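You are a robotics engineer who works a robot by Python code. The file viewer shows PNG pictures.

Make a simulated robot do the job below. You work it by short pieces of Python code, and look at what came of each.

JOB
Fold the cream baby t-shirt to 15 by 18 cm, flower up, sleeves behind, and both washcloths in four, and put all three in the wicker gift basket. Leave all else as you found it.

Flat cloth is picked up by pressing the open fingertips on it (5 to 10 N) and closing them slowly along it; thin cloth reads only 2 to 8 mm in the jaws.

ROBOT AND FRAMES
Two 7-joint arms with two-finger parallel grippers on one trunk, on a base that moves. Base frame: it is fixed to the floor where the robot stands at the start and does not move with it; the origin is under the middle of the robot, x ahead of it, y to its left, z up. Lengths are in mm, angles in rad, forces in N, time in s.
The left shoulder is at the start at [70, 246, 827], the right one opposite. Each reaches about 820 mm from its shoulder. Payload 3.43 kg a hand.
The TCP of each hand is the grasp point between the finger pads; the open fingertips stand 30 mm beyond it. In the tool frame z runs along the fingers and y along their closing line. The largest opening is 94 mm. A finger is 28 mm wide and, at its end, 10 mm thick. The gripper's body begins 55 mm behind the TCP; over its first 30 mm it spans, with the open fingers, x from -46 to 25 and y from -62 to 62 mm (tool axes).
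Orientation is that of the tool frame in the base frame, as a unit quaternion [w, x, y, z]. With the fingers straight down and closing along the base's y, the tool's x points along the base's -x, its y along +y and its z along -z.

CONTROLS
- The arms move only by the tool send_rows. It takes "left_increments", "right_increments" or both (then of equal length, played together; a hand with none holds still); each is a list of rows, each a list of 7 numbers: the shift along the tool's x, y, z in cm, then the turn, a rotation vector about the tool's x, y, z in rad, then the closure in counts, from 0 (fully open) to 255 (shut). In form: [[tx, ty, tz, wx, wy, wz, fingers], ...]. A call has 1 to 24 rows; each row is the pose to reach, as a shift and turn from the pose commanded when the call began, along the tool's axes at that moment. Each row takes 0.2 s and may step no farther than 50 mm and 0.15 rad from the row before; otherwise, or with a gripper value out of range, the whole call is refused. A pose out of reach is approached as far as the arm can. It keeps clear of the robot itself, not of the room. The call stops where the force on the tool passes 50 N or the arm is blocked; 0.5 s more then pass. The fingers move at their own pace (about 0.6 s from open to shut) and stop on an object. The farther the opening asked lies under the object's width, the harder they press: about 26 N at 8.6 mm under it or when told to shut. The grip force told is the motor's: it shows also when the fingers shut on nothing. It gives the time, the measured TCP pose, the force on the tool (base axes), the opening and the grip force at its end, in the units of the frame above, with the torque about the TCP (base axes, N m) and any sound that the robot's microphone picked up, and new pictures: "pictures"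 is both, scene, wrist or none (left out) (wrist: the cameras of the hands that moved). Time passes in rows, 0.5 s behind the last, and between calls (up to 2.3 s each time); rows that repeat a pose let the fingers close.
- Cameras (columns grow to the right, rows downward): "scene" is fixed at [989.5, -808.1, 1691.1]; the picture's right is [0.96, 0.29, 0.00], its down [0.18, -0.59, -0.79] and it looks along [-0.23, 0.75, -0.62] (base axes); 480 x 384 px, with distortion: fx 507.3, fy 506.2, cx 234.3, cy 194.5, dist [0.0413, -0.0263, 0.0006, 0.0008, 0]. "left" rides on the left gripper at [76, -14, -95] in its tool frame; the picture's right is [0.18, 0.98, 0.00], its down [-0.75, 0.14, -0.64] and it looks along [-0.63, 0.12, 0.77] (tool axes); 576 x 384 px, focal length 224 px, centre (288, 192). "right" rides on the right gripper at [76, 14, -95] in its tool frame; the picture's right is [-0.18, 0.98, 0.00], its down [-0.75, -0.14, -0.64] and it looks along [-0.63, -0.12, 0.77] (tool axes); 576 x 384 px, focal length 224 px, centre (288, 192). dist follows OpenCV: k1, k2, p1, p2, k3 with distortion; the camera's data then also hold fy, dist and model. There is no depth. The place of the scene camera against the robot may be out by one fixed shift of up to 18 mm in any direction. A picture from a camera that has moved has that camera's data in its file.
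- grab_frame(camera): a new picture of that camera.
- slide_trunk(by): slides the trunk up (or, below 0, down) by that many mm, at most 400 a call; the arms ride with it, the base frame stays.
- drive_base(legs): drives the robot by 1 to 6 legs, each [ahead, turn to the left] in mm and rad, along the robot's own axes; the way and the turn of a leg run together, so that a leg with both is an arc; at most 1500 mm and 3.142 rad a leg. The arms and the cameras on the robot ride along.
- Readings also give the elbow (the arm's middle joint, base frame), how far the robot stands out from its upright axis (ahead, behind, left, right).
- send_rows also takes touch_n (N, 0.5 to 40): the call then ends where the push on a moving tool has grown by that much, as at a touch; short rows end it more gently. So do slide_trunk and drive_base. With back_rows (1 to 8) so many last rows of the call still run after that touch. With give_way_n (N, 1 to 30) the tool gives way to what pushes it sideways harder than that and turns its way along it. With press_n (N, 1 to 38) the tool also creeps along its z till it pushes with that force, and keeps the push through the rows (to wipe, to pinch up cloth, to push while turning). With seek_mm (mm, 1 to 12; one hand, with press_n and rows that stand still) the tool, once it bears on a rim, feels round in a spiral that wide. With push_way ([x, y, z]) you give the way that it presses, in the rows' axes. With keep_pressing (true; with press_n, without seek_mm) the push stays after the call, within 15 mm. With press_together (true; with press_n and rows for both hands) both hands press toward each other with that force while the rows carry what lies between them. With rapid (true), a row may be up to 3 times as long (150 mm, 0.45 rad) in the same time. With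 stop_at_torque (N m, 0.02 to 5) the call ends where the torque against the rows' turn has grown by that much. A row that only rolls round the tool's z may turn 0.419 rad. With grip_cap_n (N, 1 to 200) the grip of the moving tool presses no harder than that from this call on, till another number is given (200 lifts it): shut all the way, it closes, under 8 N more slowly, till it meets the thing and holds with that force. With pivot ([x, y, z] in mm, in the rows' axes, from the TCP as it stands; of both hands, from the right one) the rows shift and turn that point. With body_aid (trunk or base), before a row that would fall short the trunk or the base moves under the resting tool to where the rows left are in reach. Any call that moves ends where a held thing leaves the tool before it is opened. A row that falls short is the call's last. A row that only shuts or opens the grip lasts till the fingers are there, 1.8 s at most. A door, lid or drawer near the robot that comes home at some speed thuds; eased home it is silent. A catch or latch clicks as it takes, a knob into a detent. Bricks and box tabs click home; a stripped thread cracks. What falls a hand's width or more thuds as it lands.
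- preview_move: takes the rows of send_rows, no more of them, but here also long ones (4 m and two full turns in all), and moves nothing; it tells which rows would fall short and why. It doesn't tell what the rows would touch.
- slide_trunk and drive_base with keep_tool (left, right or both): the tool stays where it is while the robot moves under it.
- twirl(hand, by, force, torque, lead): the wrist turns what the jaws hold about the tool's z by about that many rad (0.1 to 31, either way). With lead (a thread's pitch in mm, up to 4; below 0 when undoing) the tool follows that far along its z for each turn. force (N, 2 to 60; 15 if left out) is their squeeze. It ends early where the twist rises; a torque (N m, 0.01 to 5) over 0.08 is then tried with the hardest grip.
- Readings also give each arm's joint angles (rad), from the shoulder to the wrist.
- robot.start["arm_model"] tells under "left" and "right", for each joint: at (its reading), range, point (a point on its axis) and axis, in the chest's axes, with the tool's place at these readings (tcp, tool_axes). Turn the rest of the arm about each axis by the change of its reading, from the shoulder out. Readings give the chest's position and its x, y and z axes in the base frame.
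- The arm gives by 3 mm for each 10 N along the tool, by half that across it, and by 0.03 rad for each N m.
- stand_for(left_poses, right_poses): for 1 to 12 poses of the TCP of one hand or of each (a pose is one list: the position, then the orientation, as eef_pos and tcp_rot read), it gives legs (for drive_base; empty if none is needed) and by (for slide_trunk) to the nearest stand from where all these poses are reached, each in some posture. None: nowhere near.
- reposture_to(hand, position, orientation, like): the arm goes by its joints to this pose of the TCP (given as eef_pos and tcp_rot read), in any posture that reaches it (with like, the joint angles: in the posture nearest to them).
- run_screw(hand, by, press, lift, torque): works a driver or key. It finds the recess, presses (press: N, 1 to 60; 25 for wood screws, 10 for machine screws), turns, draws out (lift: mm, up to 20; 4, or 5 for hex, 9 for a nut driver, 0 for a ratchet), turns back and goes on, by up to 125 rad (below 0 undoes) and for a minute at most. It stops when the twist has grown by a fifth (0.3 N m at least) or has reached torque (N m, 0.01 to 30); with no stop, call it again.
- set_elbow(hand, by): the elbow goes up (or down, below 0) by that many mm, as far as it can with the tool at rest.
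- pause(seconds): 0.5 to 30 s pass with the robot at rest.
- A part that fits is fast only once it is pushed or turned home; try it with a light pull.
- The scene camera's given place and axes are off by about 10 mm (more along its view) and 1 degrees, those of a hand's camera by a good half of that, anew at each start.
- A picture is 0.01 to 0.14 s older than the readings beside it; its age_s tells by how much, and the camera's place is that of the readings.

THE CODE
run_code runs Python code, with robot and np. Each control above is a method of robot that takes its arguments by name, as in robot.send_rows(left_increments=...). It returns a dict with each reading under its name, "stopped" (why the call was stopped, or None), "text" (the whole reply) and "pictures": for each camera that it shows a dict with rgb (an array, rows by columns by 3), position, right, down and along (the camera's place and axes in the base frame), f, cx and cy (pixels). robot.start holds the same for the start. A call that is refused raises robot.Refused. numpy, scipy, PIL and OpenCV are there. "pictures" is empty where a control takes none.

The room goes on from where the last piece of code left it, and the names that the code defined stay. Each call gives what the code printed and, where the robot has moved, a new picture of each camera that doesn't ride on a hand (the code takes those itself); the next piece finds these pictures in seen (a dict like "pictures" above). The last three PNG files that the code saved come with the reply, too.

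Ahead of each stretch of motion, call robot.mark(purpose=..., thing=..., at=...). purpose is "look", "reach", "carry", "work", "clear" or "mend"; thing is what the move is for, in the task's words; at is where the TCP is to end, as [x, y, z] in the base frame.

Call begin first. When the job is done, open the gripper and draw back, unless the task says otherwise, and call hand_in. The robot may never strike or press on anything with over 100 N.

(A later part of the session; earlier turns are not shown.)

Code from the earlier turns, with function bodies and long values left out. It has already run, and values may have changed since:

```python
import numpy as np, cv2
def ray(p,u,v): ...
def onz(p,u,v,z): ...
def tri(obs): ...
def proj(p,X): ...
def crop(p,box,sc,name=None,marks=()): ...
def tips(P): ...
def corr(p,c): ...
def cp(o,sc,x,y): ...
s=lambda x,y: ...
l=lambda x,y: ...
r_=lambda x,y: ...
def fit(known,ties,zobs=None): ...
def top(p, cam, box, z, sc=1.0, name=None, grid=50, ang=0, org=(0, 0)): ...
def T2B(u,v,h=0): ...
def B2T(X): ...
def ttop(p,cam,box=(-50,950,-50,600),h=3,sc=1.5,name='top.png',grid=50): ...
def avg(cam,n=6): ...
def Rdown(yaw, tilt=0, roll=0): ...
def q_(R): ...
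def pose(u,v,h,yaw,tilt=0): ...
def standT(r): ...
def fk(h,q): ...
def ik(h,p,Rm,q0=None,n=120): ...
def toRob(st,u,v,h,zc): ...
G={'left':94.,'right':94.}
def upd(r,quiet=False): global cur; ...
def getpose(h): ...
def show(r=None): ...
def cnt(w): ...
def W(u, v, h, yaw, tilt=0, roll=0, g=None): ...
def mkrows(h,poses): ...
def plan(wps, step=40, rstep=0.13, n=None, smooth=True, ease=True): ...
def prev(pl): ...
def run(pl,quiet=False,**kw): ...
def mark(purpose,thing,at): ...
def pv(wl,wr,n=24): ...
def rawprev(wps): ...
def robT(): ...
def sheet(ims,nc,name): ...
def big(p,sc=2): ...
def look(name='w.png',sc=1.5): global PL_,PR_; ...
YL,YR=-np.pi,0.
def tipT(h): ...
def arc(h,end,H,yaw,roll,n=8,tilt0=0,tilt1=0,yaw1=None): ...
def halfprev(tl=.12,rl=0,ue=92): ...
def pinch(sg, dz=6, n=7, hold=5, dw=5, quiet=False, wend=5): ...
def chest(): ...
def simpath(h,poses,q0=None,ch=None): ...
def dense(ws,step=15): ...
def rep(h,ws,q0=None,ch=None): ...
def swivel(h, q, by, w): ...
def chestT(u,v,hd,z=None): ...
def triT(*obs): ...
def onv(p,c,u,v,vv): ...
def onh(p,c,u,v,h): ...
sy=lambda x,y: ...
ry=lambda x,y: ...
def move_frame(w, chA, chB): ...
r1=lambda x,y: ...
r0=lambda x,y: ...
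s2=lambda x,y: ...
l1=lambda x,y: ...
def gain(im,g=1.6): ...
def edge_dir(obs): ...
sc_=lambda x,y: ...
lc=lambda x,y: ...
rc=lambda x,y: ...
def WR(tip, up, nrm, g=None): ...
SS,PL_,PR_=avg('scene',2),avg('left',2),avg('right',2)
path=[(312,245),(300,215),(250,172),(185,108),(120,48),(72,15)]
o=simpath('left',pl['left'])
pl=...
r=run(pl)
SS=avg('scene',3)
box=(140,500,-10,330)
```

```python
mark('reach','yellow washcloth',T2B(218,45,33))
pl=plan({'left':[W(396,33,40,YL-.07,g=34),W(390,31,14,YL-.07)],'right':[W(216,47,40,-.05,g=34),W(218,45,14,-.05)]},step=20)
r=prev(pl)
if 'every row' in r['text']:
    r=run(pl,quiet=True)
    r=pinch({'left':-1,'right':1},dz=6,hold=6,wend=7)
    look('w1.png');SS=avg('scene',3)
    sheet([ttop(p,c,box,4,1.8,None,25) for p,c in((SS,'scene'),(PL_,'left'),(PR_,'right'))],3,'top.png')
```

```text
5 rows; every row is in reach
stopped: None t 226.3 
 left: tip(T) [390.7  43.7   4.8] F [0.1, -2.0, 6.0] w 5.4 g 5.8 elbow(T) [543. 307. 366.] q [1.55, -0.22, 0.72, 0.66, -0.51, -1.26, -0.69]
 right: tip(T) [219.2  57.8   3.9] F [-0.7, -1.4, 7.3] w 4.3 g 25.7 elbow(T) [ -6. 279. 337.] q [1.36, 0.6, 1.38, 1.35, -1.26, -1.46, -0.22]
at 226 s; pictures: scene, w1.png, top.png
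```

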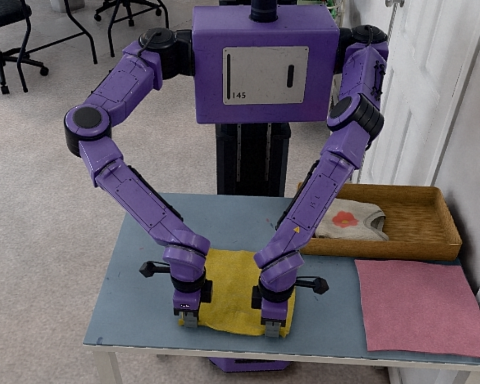

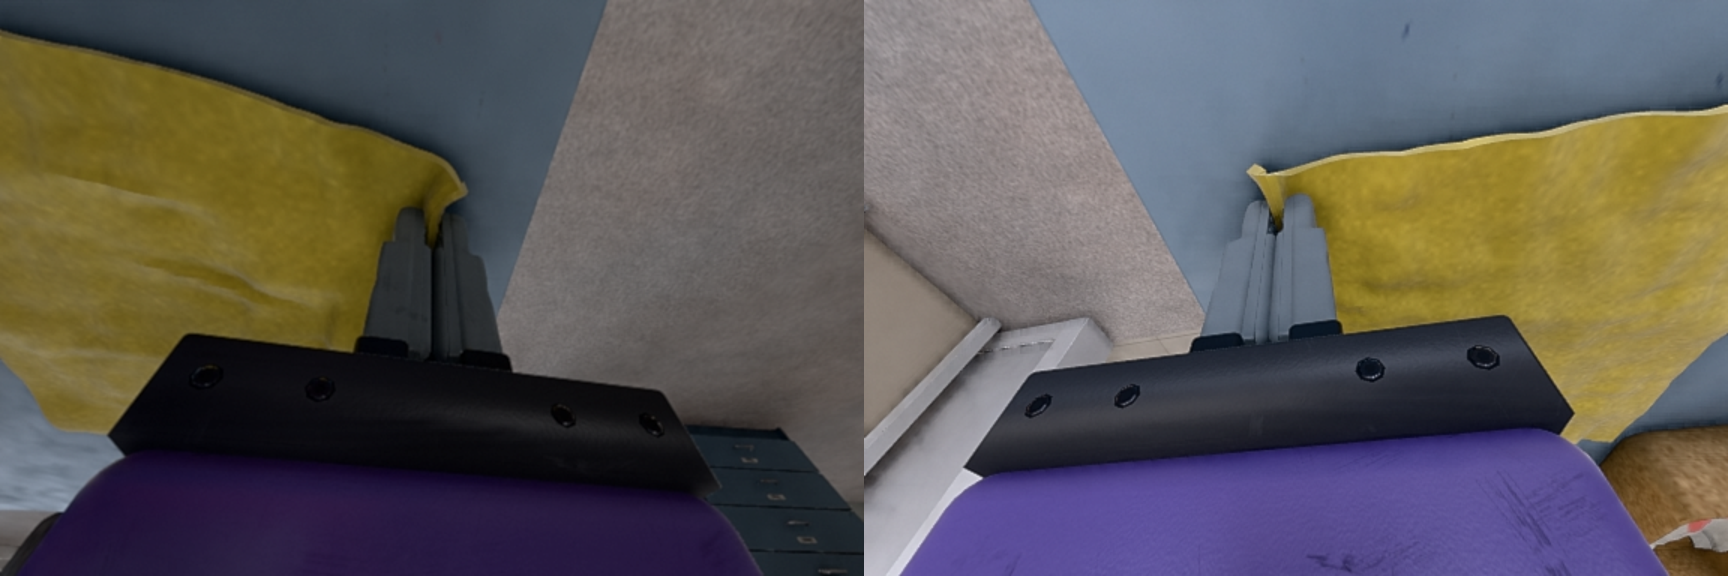

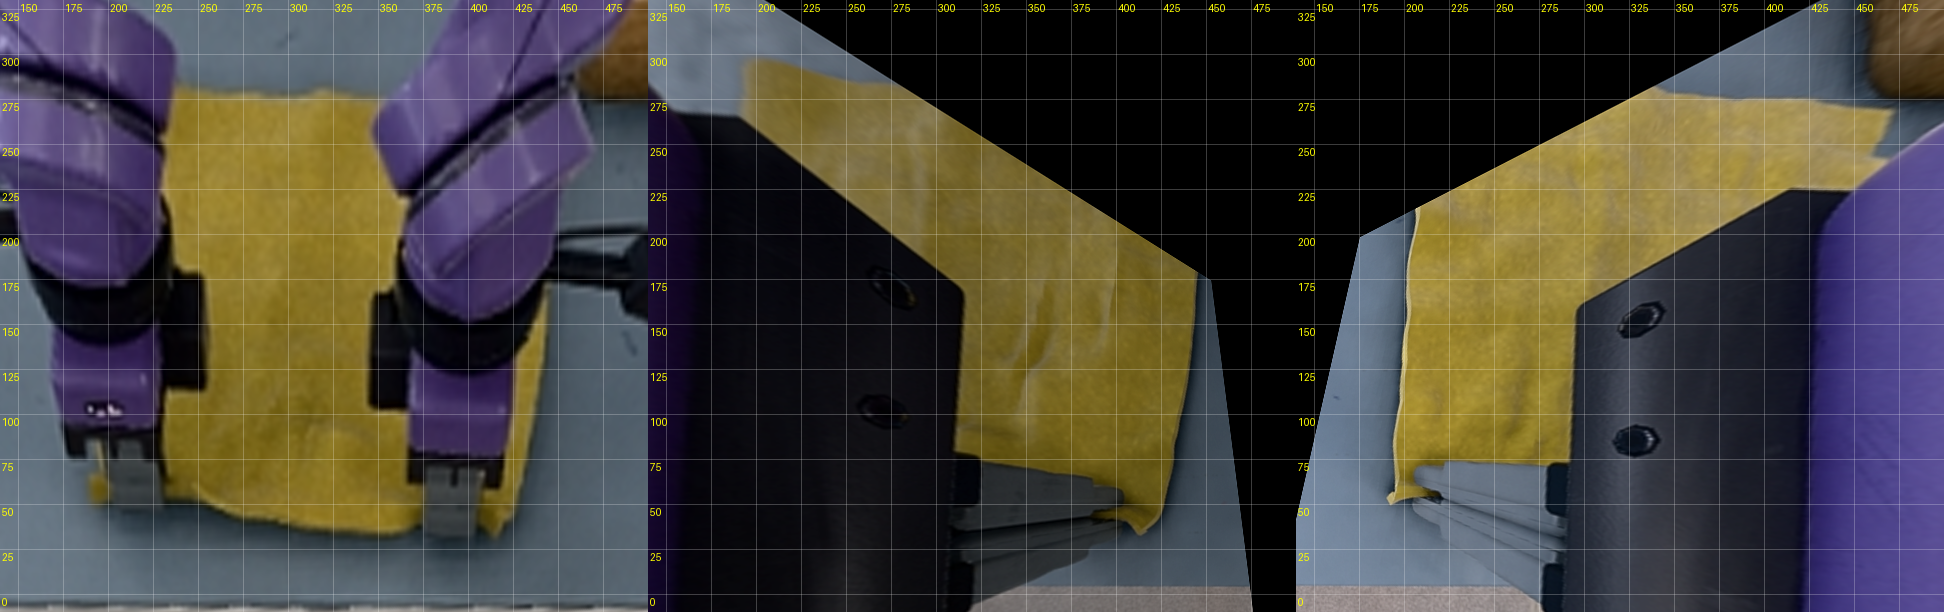

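```python
mark('work','yellow washcloth',T2B(241,272,47))
pl=plan({'left':arc('left',(415,248,20),90,YL-.07,.35),'right':arc('right',(241,261,20),92,-.05,-.35)},step=20)
o=simpath('left',pl['left']);print('max elbow u',max(x[2][0] for x in o))
r=prev(pl)
if 'every row' in r['text'] and max(x[2][0] for x in o)<750:
    r=run(pl)
    look('w1.png');SS=avg('scene',3);box=(160,500,110,340)
    sheet([ttop(p,c,box,7,2,None,25) for p,c in((SS,'scene'),(PL_,'left'),(PR_,'right'))],3,'top.png')
```

```text
max elbow u 593.6953848726699
18 rows; every row is in reach
stopped: None t 230.9 
 left: tip(T) [415.6 248.7  16.9] F [-1.1, -0.1, 1.6] w 5.4 g 5.8 elbow(T) [561. 335. 529.] q [2.14, -0.16, 0.57, 2.1, -1.93, -0.63, 0.87]
 right: tip(T) [241.9 261.7  17.4] F [-0.1, -0.8, 1.3] w 4.0 g 26.2 elbow(T) [-68. 314. 346.] q [1.39, 0.84, 1.1, 2.34, -1.98, -1.58, 0.78]
["left joints allow a turn about the tool's z of: [0.698, -2.443]", "right joints allow a turn about the tool's z of: [2.269, -4.538]"]
at 231 s; pictures: scene, w1.png
```

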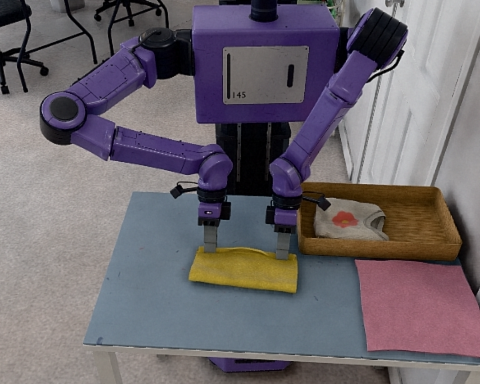

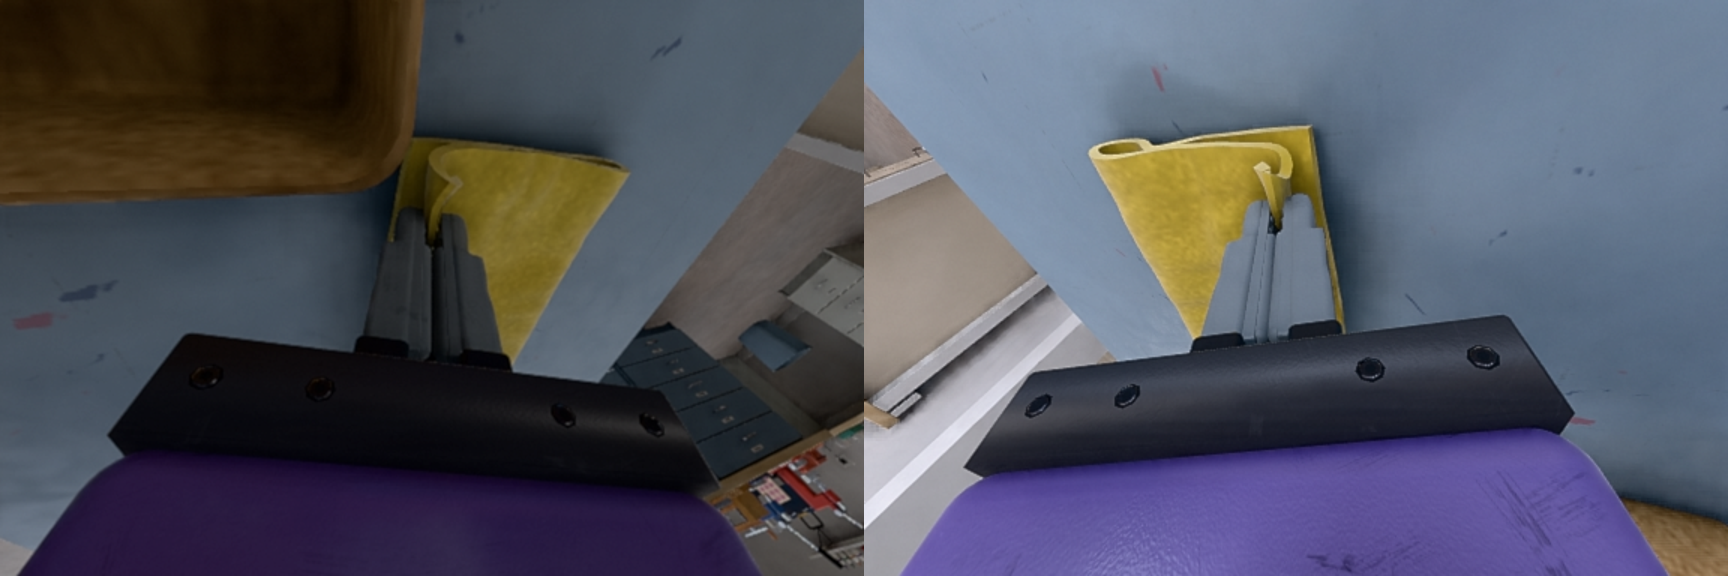

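View /workdir/runs/start0/top.png

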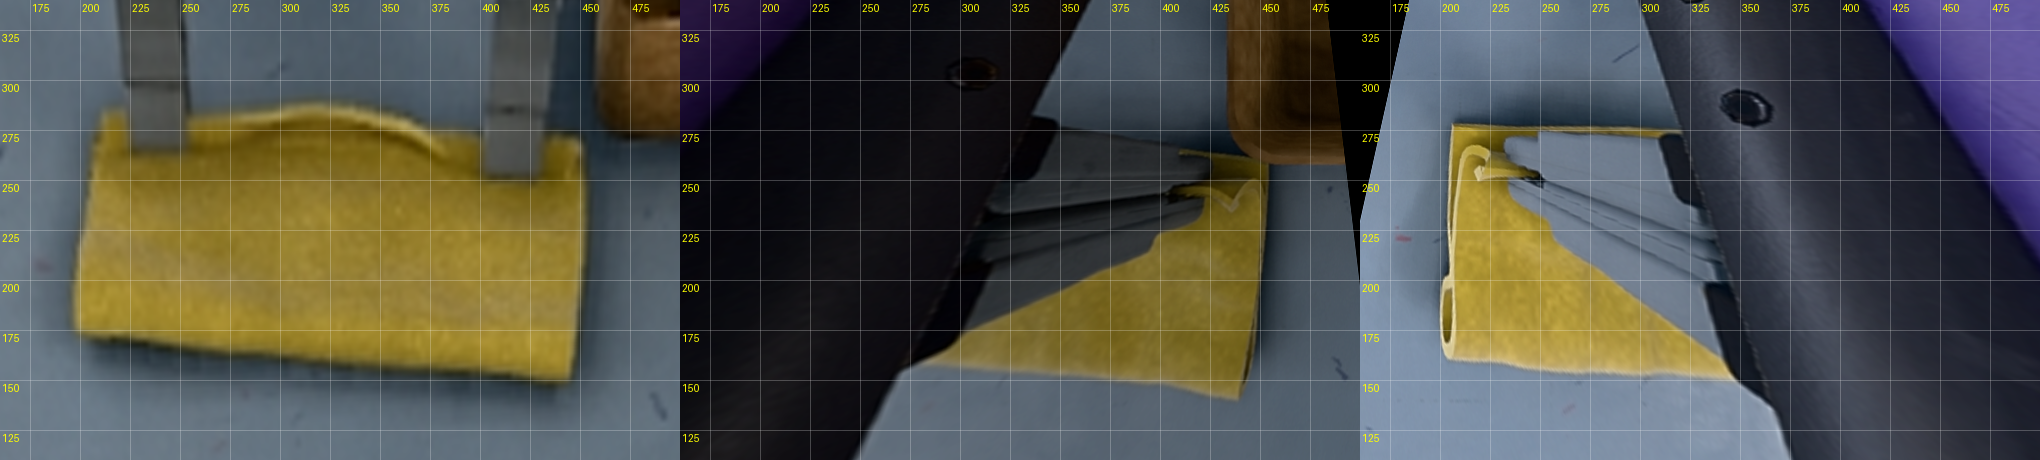

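```python
mark('clear','yellow washcloth',T2B(241,285,80))
r=run(plan({'left':[W(415,264,17,YL-.07,0,.05,g=40)],'right':[W(241,277,17,-.05,0,-.05,g=40)]},n=5,ease=False),quiet=True)
YR2=-np.pi/2-.07
pl=plan({'left':[W(415,272,30,YL-.07),W(420,275,70,YL),W(450,260,115,YL)],'right':[W(241,285,30,-.05),W(232,280,65,-.4),W(212,228,70,YR2,g=46)]},step=20)
r=prev(pl)
r=run(pl)
look('w1.png');SS=avg('scene',3)
sheet([ttop(p,c,box,7,1.9,None,25) for p,c in((SS,'scene'),(PL_,'left'),(PR_,'right'))],3,'top.png')
```

```text
15 rows; every row is in reach
stopped: None t 236.0 
 left: tip(T) [450.9 260.3 114.8] F [-0.7, -0.4, -0.2] w 40.3 g 0.0 elbow(T) [665. 369. 570.] q [2.3, 0.22, 0.7, 2.09, -0.84, -0.87, -0.14]
 right: tip(T) [213.  227.6  69.9] F [-1.0, -0.2, 0.4] w 45.7 g 0.2 elbow(T) [-89. 326. 396.] q [1.63, 0.94, 1.18, 2.16, -1.3, -1.5, 1.84]
["left joints allow a turn about the tool's z of: [3.316, -2.618]", "right joints allow a turn about the tool's z of: [1.222, -4.887]"]
at 236 s; pictures: scene, w1.png, top.png
```

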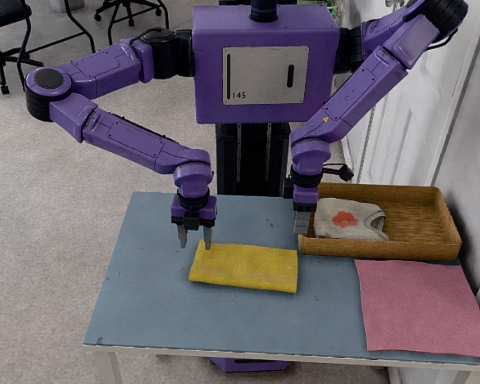

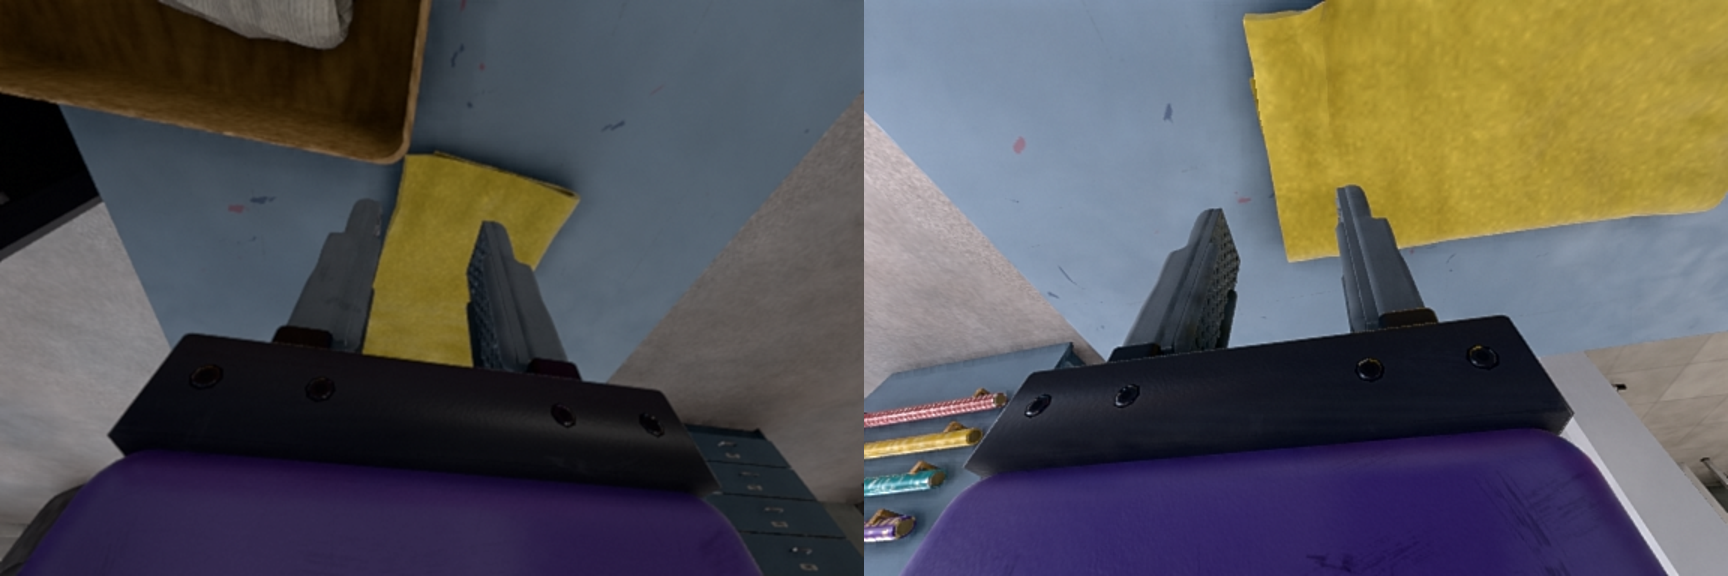

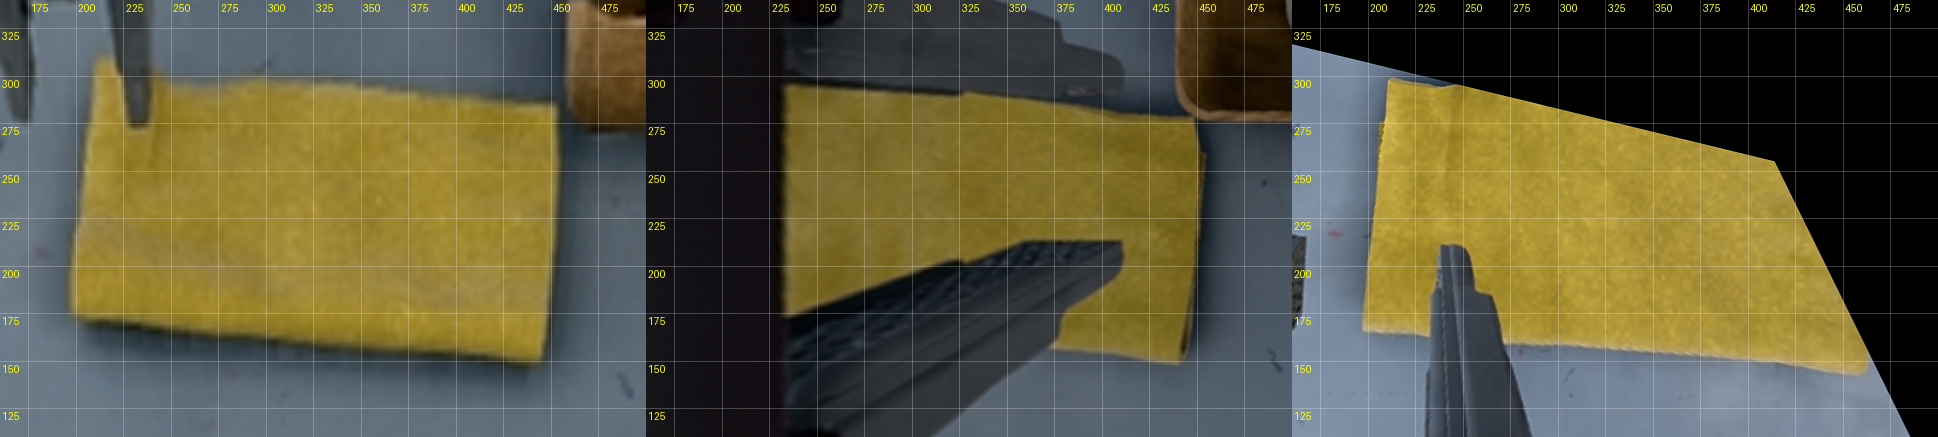

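```python
mark('mend','yellow washcloth',T2B(250,172,40))
pl=plan({'left':[W(415,215,60,YL),W(396,199,25,YL-.07),W(396,198,10.5,YL-.07)],'right':[W(240,200,45,YR2),W(250,193,25,YR2),W(250,192,10,YR2)]},step=20)
r=prev(pl)
if 'every row' in r['text']:
    r=run(pl)
    r=run(plan({'left':[W(395,182,10.5,YL-.07)],'right':[W(248.5,172,10,YR2)]},n=5,ease=False))
    look('w1.png');SS=avg('scene',3)
    sheet([ttop(p,c,box,7,1.9,None,25) for p,c in((SS,'scene'),(PL_,'left'),(PR_,'right'))],3,'top.png')
```

```text
9 rows; every row is in reach
stopped: None t 238.4 
 left: tip(T) [395.5 198.2  11.4] F [0.0, 0.2, 0.9] w 40.3 g 0.1 elbow(T) [598. 312. 474.] q [1.92, -0.03, 0.69, 1.63, -0.89, -0.84, -0.24]
 right: tip(T) [249.2 192.3  10.6] F [-0.4, -0.8, 1.3] w 45.7 g 0.1 elbow(T) [-40. 291. 367.] q [1.49, 0.73, 1.17, 1.9, -1.4, -1.39, 1.8]
["left joints allow a turn about the tool's z of: [2.967, -1.92]", "right joints allow a turn about the tool's z of: [1.222, -4.712]"]
stopped: None t 239.8 
 left: tip(T) [395.9 182.6  10.4] F [-0.8, 1.5, 2.2] w 40.3 g 0.1 elbow(T) [600. 309. 464.] q [1.88, -0.02, 0.7, 1.56, -0.85, -0.88, -0.3]
 right: tip(T) [249.1 172.    9.8] F [-1.3, 0.6, 1.8] w 45.7 g 0.1 elbow(T) [-36. 289. 367.] q [1.49, 0.7, 1.18, 1.83, -1.36, -1.37, 1.73]
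["left joints allow a turn about the tool's z of: [2.967, -2.094]", "right joints allow a turn about the tool's z of: [1.222, -4.712]"]
at 240 s; pictures: scene, w1.png, top.png
```

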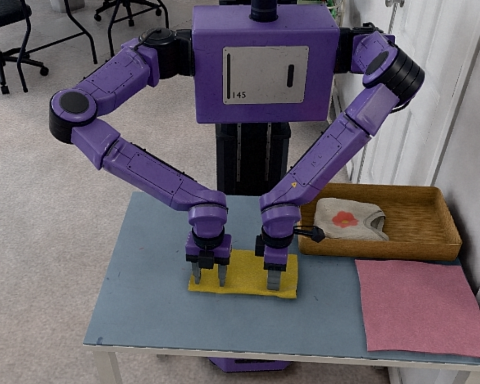

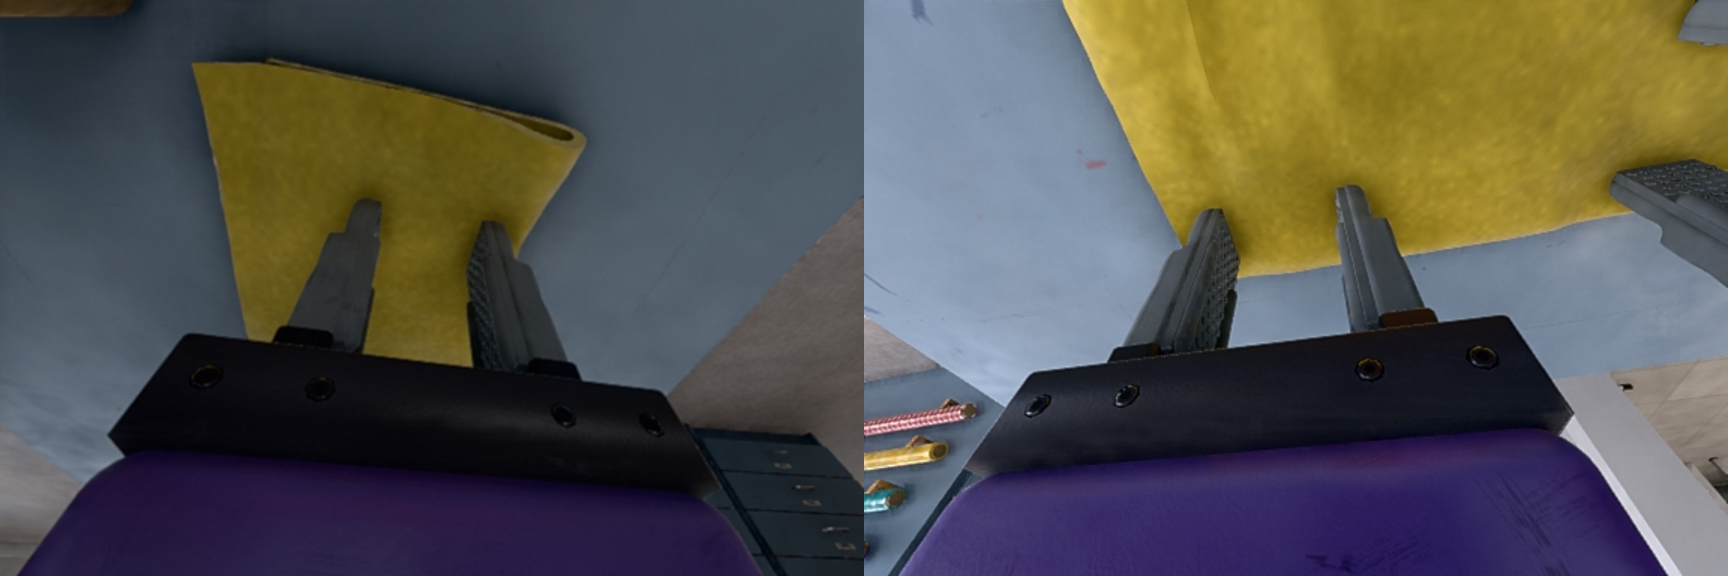

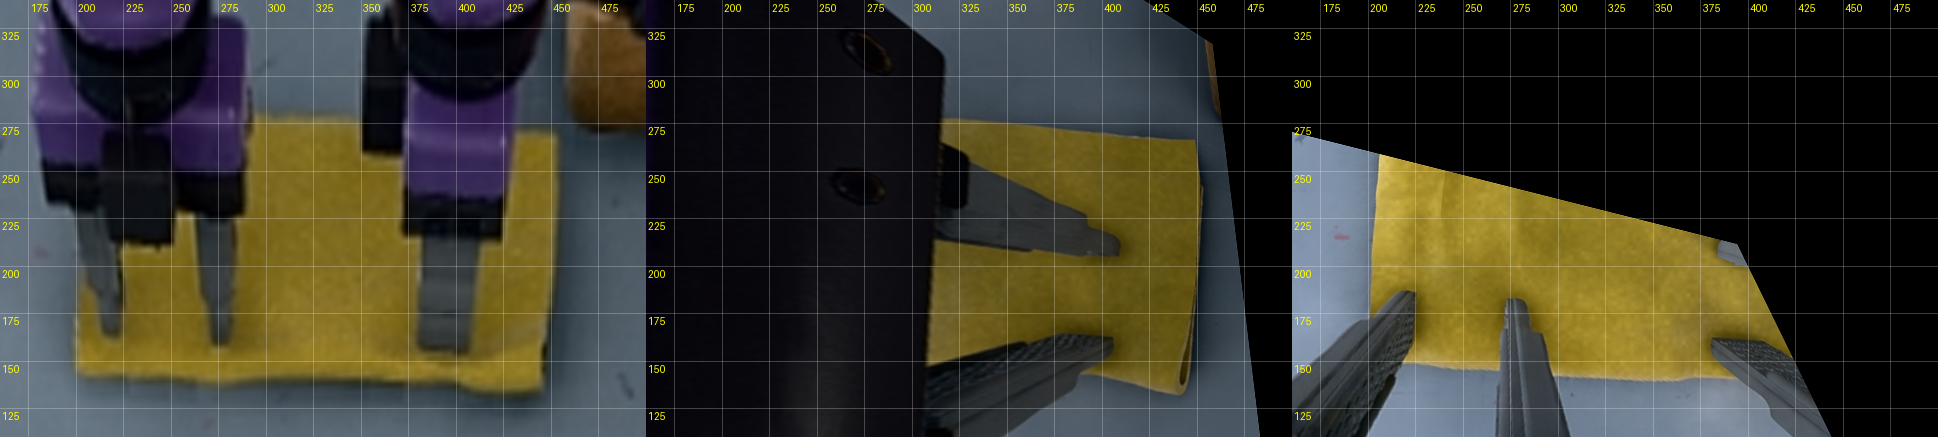

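```python
mark('mend','yellow washcloth',T2B(238,280,35))
pl=plan({'left':[W(398,186,30,YL-.07),W(410,235,52,YL-.07),W(418,266,42,YL-.08,g=34)],'right':[W(249,176,32,YR2+.2),W(243,235,55,-.7),W(238,281,42,-.08,g=34)]},step=22)
r=prev(pl)
if 'every row' in r['text']:
    r=run(pl)
    look('w1.png');SS=avg('scene',3)
    sheet([ttop(PR_,'right',(180,300,200,320),5,5,None,10),ttop(PL_,'left',(360,480,200,320),5,5,None,10),ttop(SS,'scene',(180,480,110,320),6,2.2,None,25)],3,'top.png')
```

```text
14 rows; every row is in reach
stopped: None t 243.1 
 left: tip(T) [417.3 264.8  40.9] F [-0.1, -0.5, 0.8] w 34.6 g 0.1 elbow(T) [612. 333. 527.] q [2.12, 0.02, 0.66, 1.97, -0.99, -0.71, -0.11]
 right: tip(T) [237.9 280.4  41.9] F [-0.5, -1.2, 0.5] w 34.9 g 0.0 elbow(T) [-79. 319. 366.] q [1.48, 0.89, 1.21, 2.27, -1.46, -1.52, 0.5]
["left joints allow a turn about the tool's z of: [3.142, -1.92]", "right joints allow a turn about the tool's z of: [2.443, -3.491]"]
at 243 s; pictures: scene, w1.png, top.png
```

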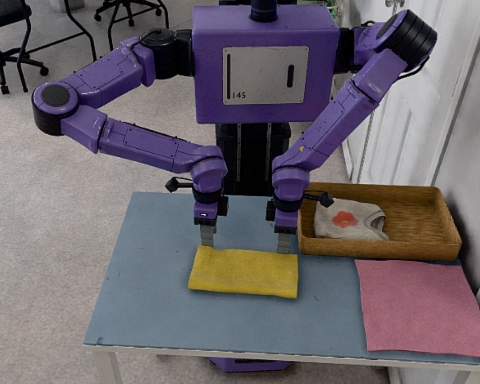

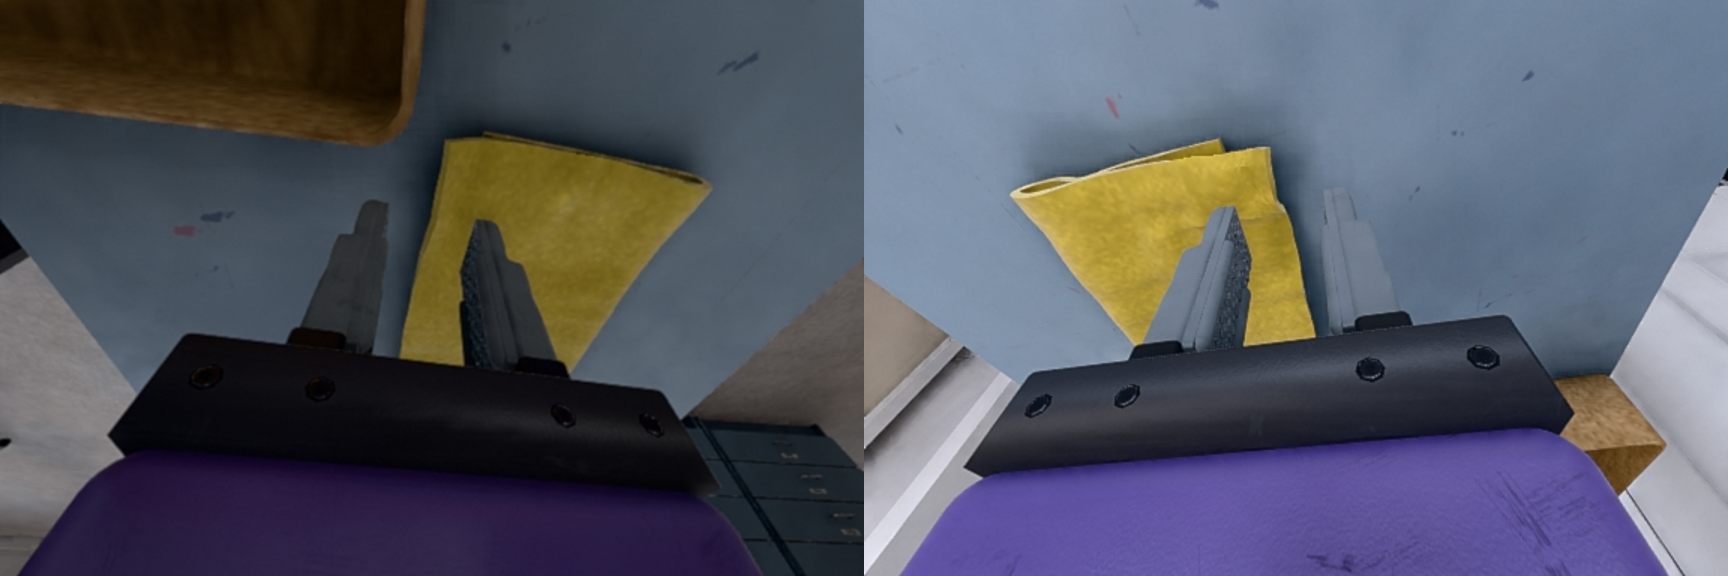

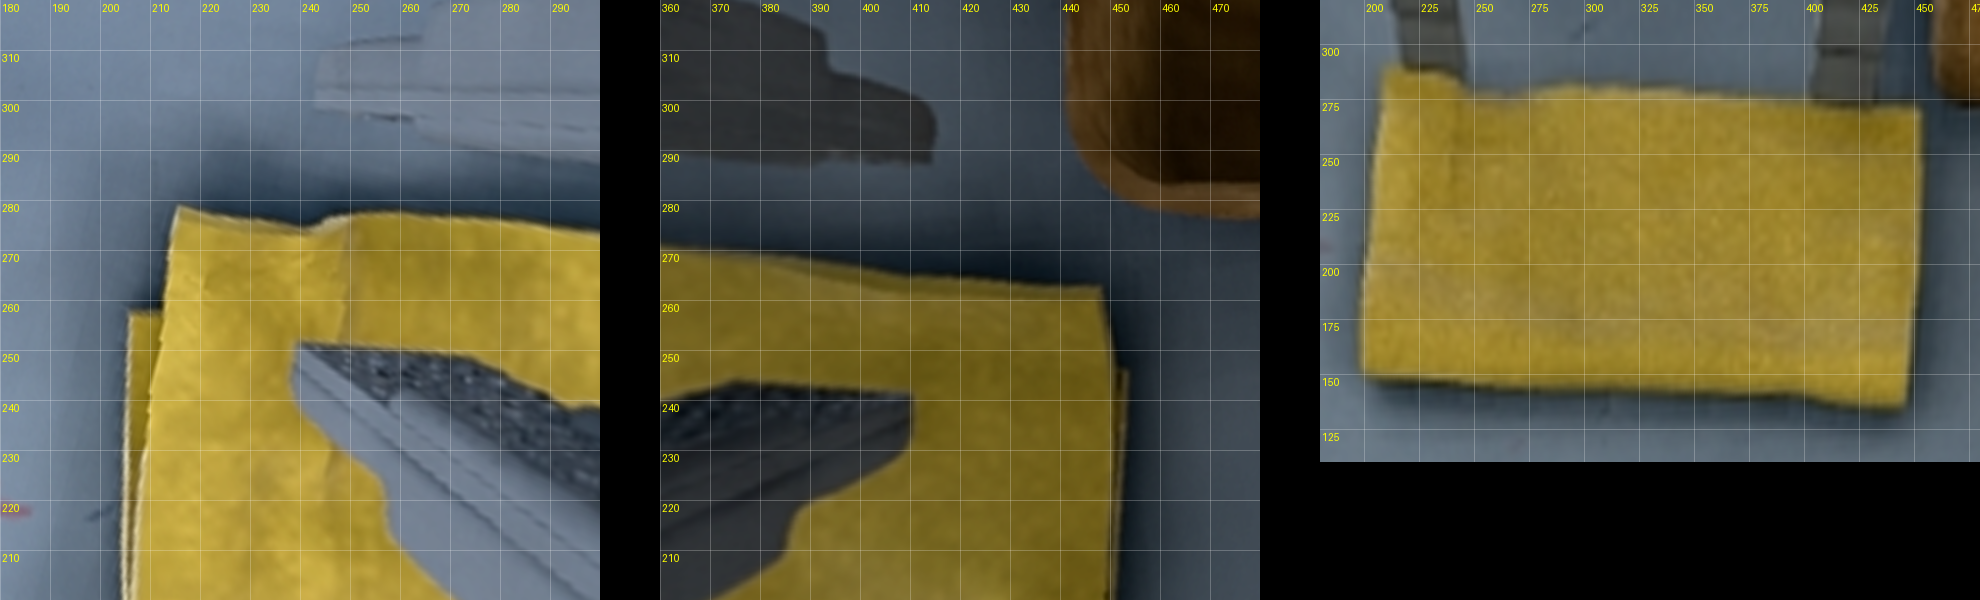

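```python
r=run(plan({'left':[W(418,266.5,15,YL-.07)],'right':[W(236,274,16,-.07)]},n=3,ease=False),quiet=True)
r=pinch({'left':1,'right':-1},dz=7,hold=6,n=5,wend=5)
gL,gR=tipT('left'),tipT('right')
r=run(plan({'left':[W(gL[0]-1,gL[1]-8,35,YL-.07)],'right':[W(gR[0]-1,gR[1]-8,35,-.07)]},n=3,ease=False))
look('w1.png')
```

```text
stopped: None t 247.5 
 left: tip(T) [417.2 253.7   7.7] F [-0.5, 1.8, 5.4] w 2.9 g 26.0 elbow(T) [599. 321. 501.] q [2.03, -0.03, 0.62, 1.88, -1.04, -0.67, -0.1]
 right: tip(T) [235.1 260.8   7.3] F [-0.9, 0.9, 4.1] w 4.7 g 3.0 elbow(T) [-72. 315. 352.] q [1.42, 0.86, 1.19, 2.14, -1.53, -1.44, 0.39]
stopped: None t 248.8 
 left: tip(T) [416.3 244.3  33.5] F [-0.2, -0.1, -0.1] w 2.9 g 25.9 elbow(T) [611. 326. 514.] q [2.07, 0.02, 0.66, 1.88, -0.95, -0.75, -0.15]
 right: tip(T) [233.4 251.8  33.7] F [0.1, 0.2, -0.2] w 2.5 g 26.2 elbow(T) [-74. 314. 368.] q [1.49, 0.87, 1.2, 2.17, -1.44, -1.49, 0.39]
["left joints allow a turn about the tool's z of: [3.142, -1.92]", "right joints allow a turn about the tool's z of: [2.618, -3.316]"]
at 249 s; pictures: scene, w1.png
```

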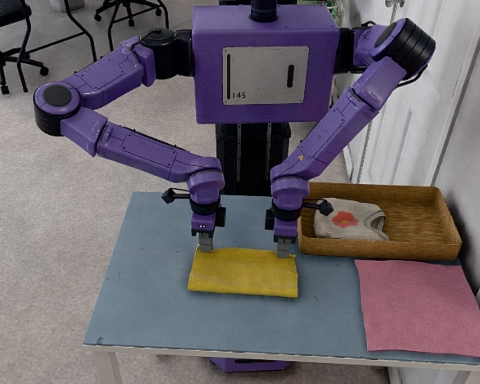

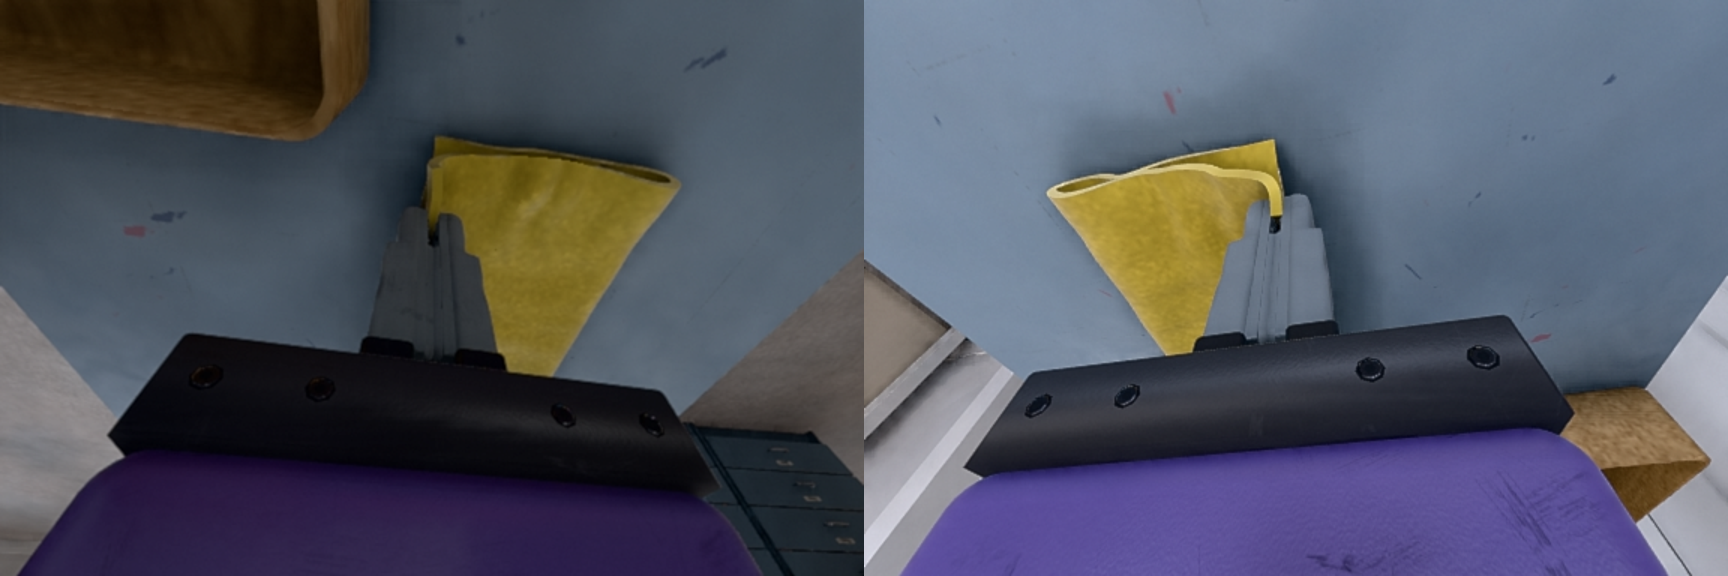

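```python
def relay(g,d,yaw,du=0):
    u,v=g[0],g[1];k=.07
    pts=[(v-50,82),(v-d-100,98),(v-d-55,84),(v-d-18,50),(v-d,14)]
    return [W(u+du*i/4+k*(vv-v),vv,h,yaw) for i,(vv,h) in enumerate(pts)]
pl=plan({'left':relay(gL,18,YL-.07,1),'right':relay(gR,22,-.07,-1)},step=18)
r=prev(pl)
if 'every row' in r['text']:
    r=run(pl)
    look('w1.png');SS=avg('scene',3)
    sheet([ttop(p,c,box,6,1.9,None,25) for p,c in((SS,'scene'),(PL_,'left'),(PR_,'right'))],3,'top.png')
```

```text
18 rows; every row is in reach
stopped: None t 253.0 
 left: tip(T) [416.6 235.6  14.1] F [-0.2, -1.1, 0.1] w 2.9 g 26.2 elbow(T) [603. 320. 500.] q [2.02, -0.01, 0.63, 1.83, -0.98, -0.71, -0.16]
 right: tip(T) [232.9 238.9  13.9] F [-0.5, -0.5, 1.3] w 2.5 g 25.5 elbow(T) [-72. 314. 356.] q [1.43, 0.85, 1.22, 2.09, -1.48, -1.45, 0.33]
["left joints allow a turn about the tool's z of: [3.142, -1.92]", "right joints allow a turn about the tool's z of: [2.618, -3.316]"]
at 253 s; pictures: scene, w1.png, top.png
```

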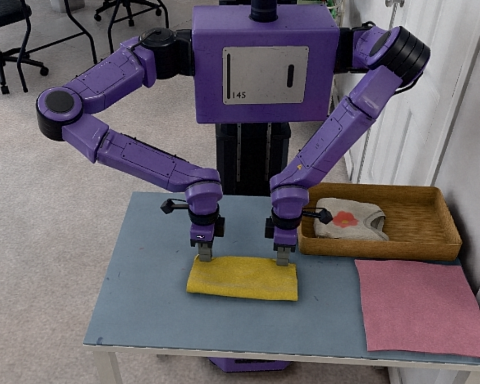

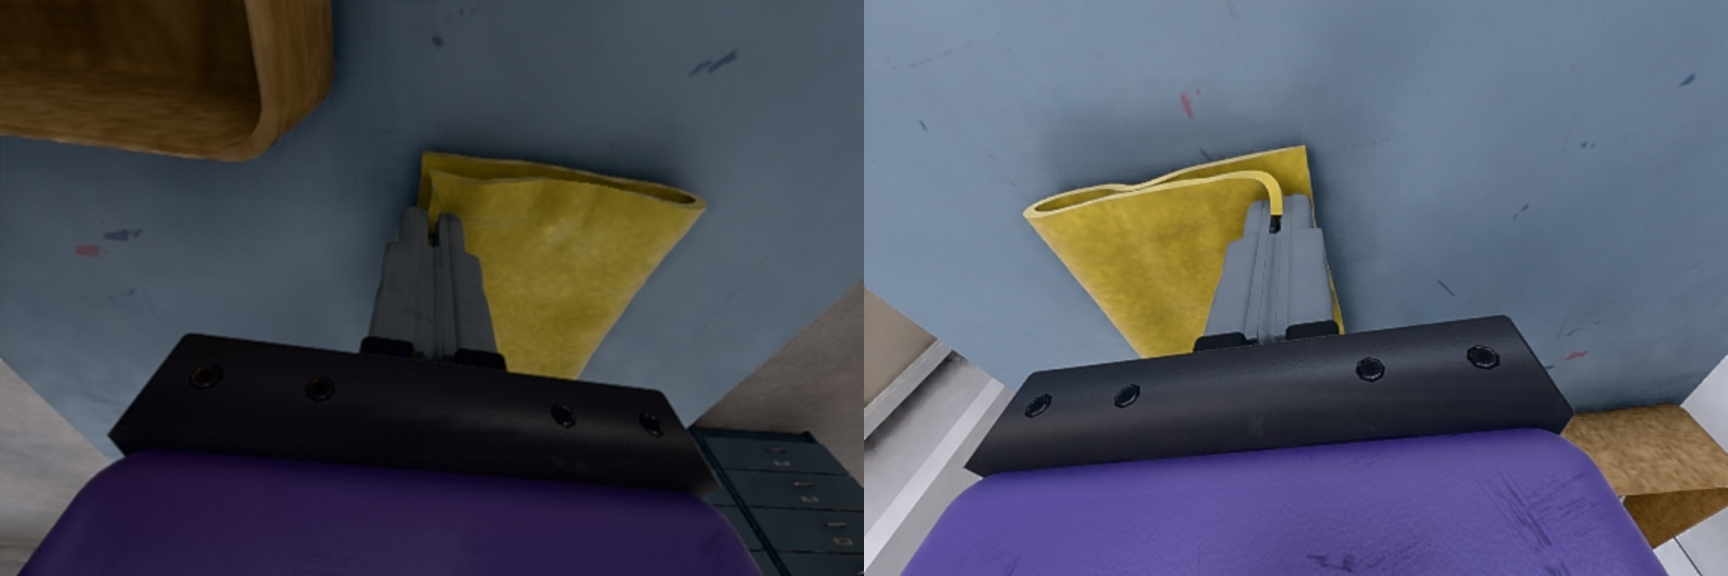

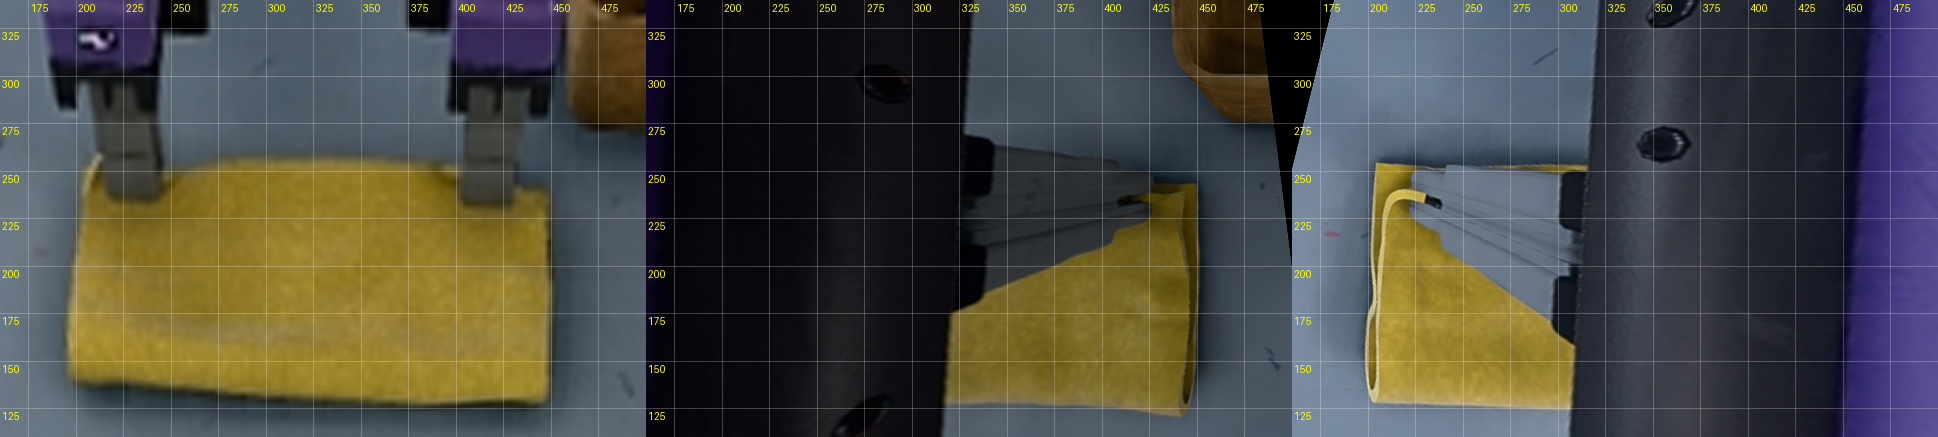

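```python
mark('reach','yellow washcloth',T2B(208,194,35))
pl=plan({'left':[W(417,249,15,YL-.07,g=32),W(418,255,35,YL-.07),W(440,250,85,YL),W(540,215,130,YL,g=50)],
         'right':[W(233,252,15,-.07,g=32),W(232,257,35,-.07),W(222,235,65,-.6),W(207,194,50,-np.pi/2-.05,0,.0,g=44)]},step=16)
o=simpath('left',pl['left']);print('max elbow u',max(x[2][0] for x in o))
r=prev(pl)
if 'every row' in r['text'] and max(x[2][0] for x in o)<750:
    r=run(pl)
    look('w1.png');SS=avg('scene',3);box=(160,500,90,310)
    sheet([ttop(p,c,box,7,1.9,None,25) for p,c in((SS,'scene'),(PL_,'left'),(PR_,'right'))],3,'top.png')
```

```text
max elbow u 728.6234760751806
16 rows; every row is in reach
stopped: None t 256.7 
 left: tip(T) [540.1 214.4 129.7] F [-0.8, 0.4, -0.2] w 49.7 g 0.1 elbow(T) [730. 393. 560.] q [2.33, 0.46, 0.59, 2.01, -0.79, -1.0, -0.4]
 right: tip(T) [207.3 194.1  49.5] F [-0.7, 0.0, 1.1] w 43.6 g 0.0 elbow(T) [-81. 318. 388.] q [1.59, 0.9, 1.17, 2.02, -1.31, -1.45, 1.73]
["left joints allow a turn about the tool's z of: [2.967, -3.491]", "right joints allow a turn about the tool's z of: [1.222, -4.712]"]
at 257 s; pictures: scene, w1.png, top.png
```

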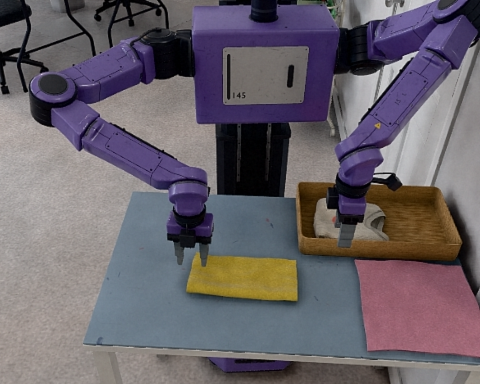

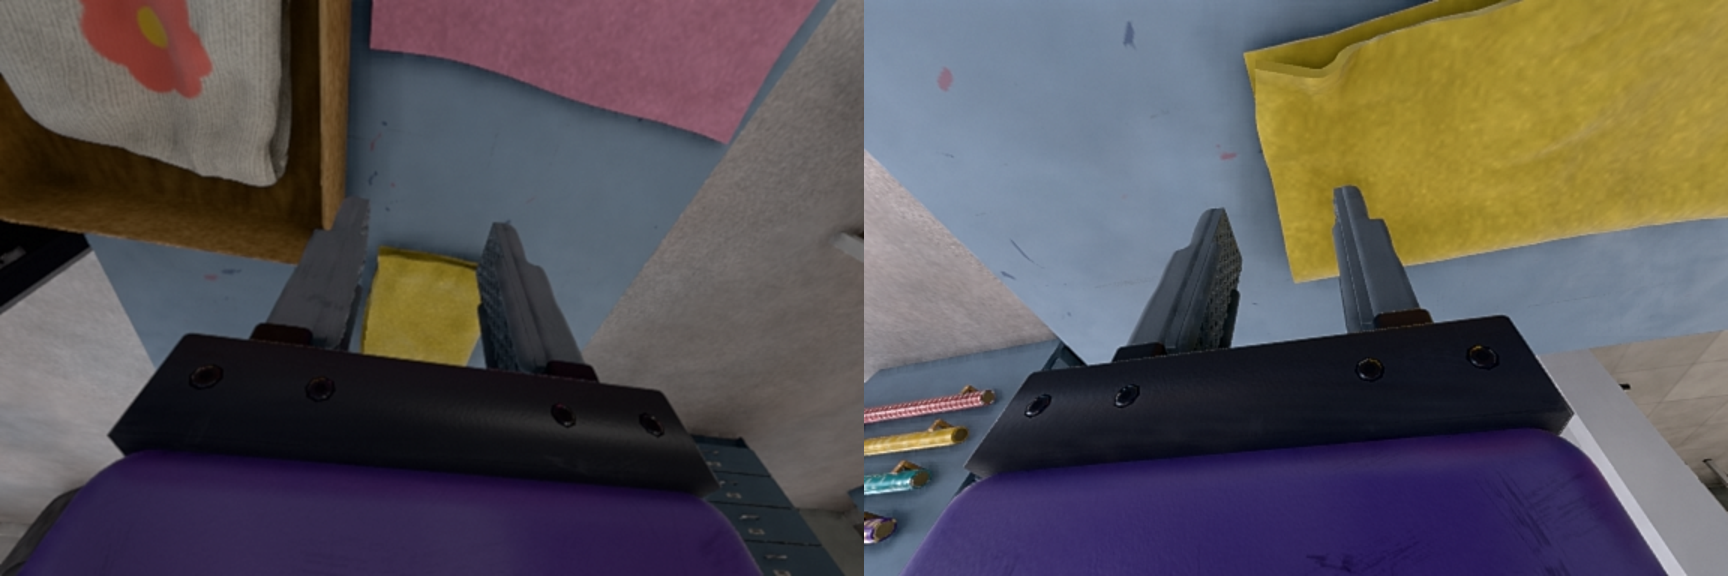

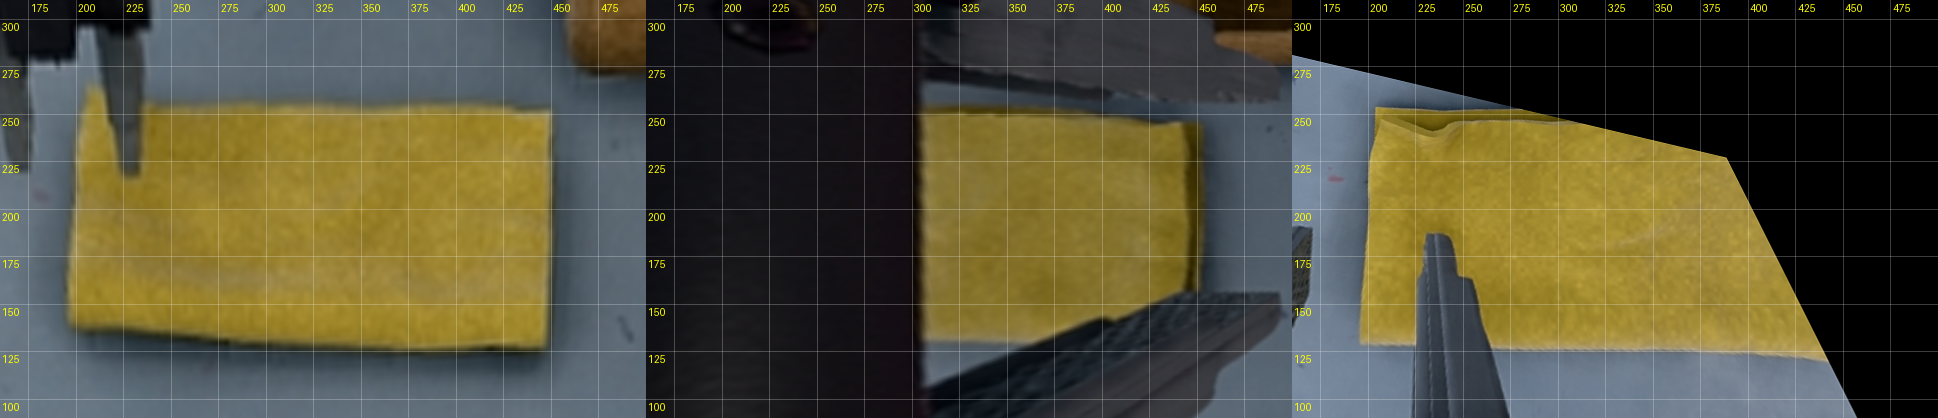

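```python
import inspect
print(tipT('left'),tipT('right'),G,robT())
```

```text
[540.13 214.44 129.72] [207.35 194.15  49.52] {'left': np.float64(50.0), 'right': np.float64(44.0)} [344.45 641.36  -1.47]
at 257 s; pictures: none, as the robot has not moved
```

```python
S=avg('scene',6)
look('w.png',1.5)
a=ttop(S,'scene',(100,900,-20,520),3,1.6,'top.png',50)
b=ttop(PR_,'right',(120,520,60,320),6,3,'topr.png',20)
```

```text
at 257 s; pictures: w.png, top.png, topr.png
```

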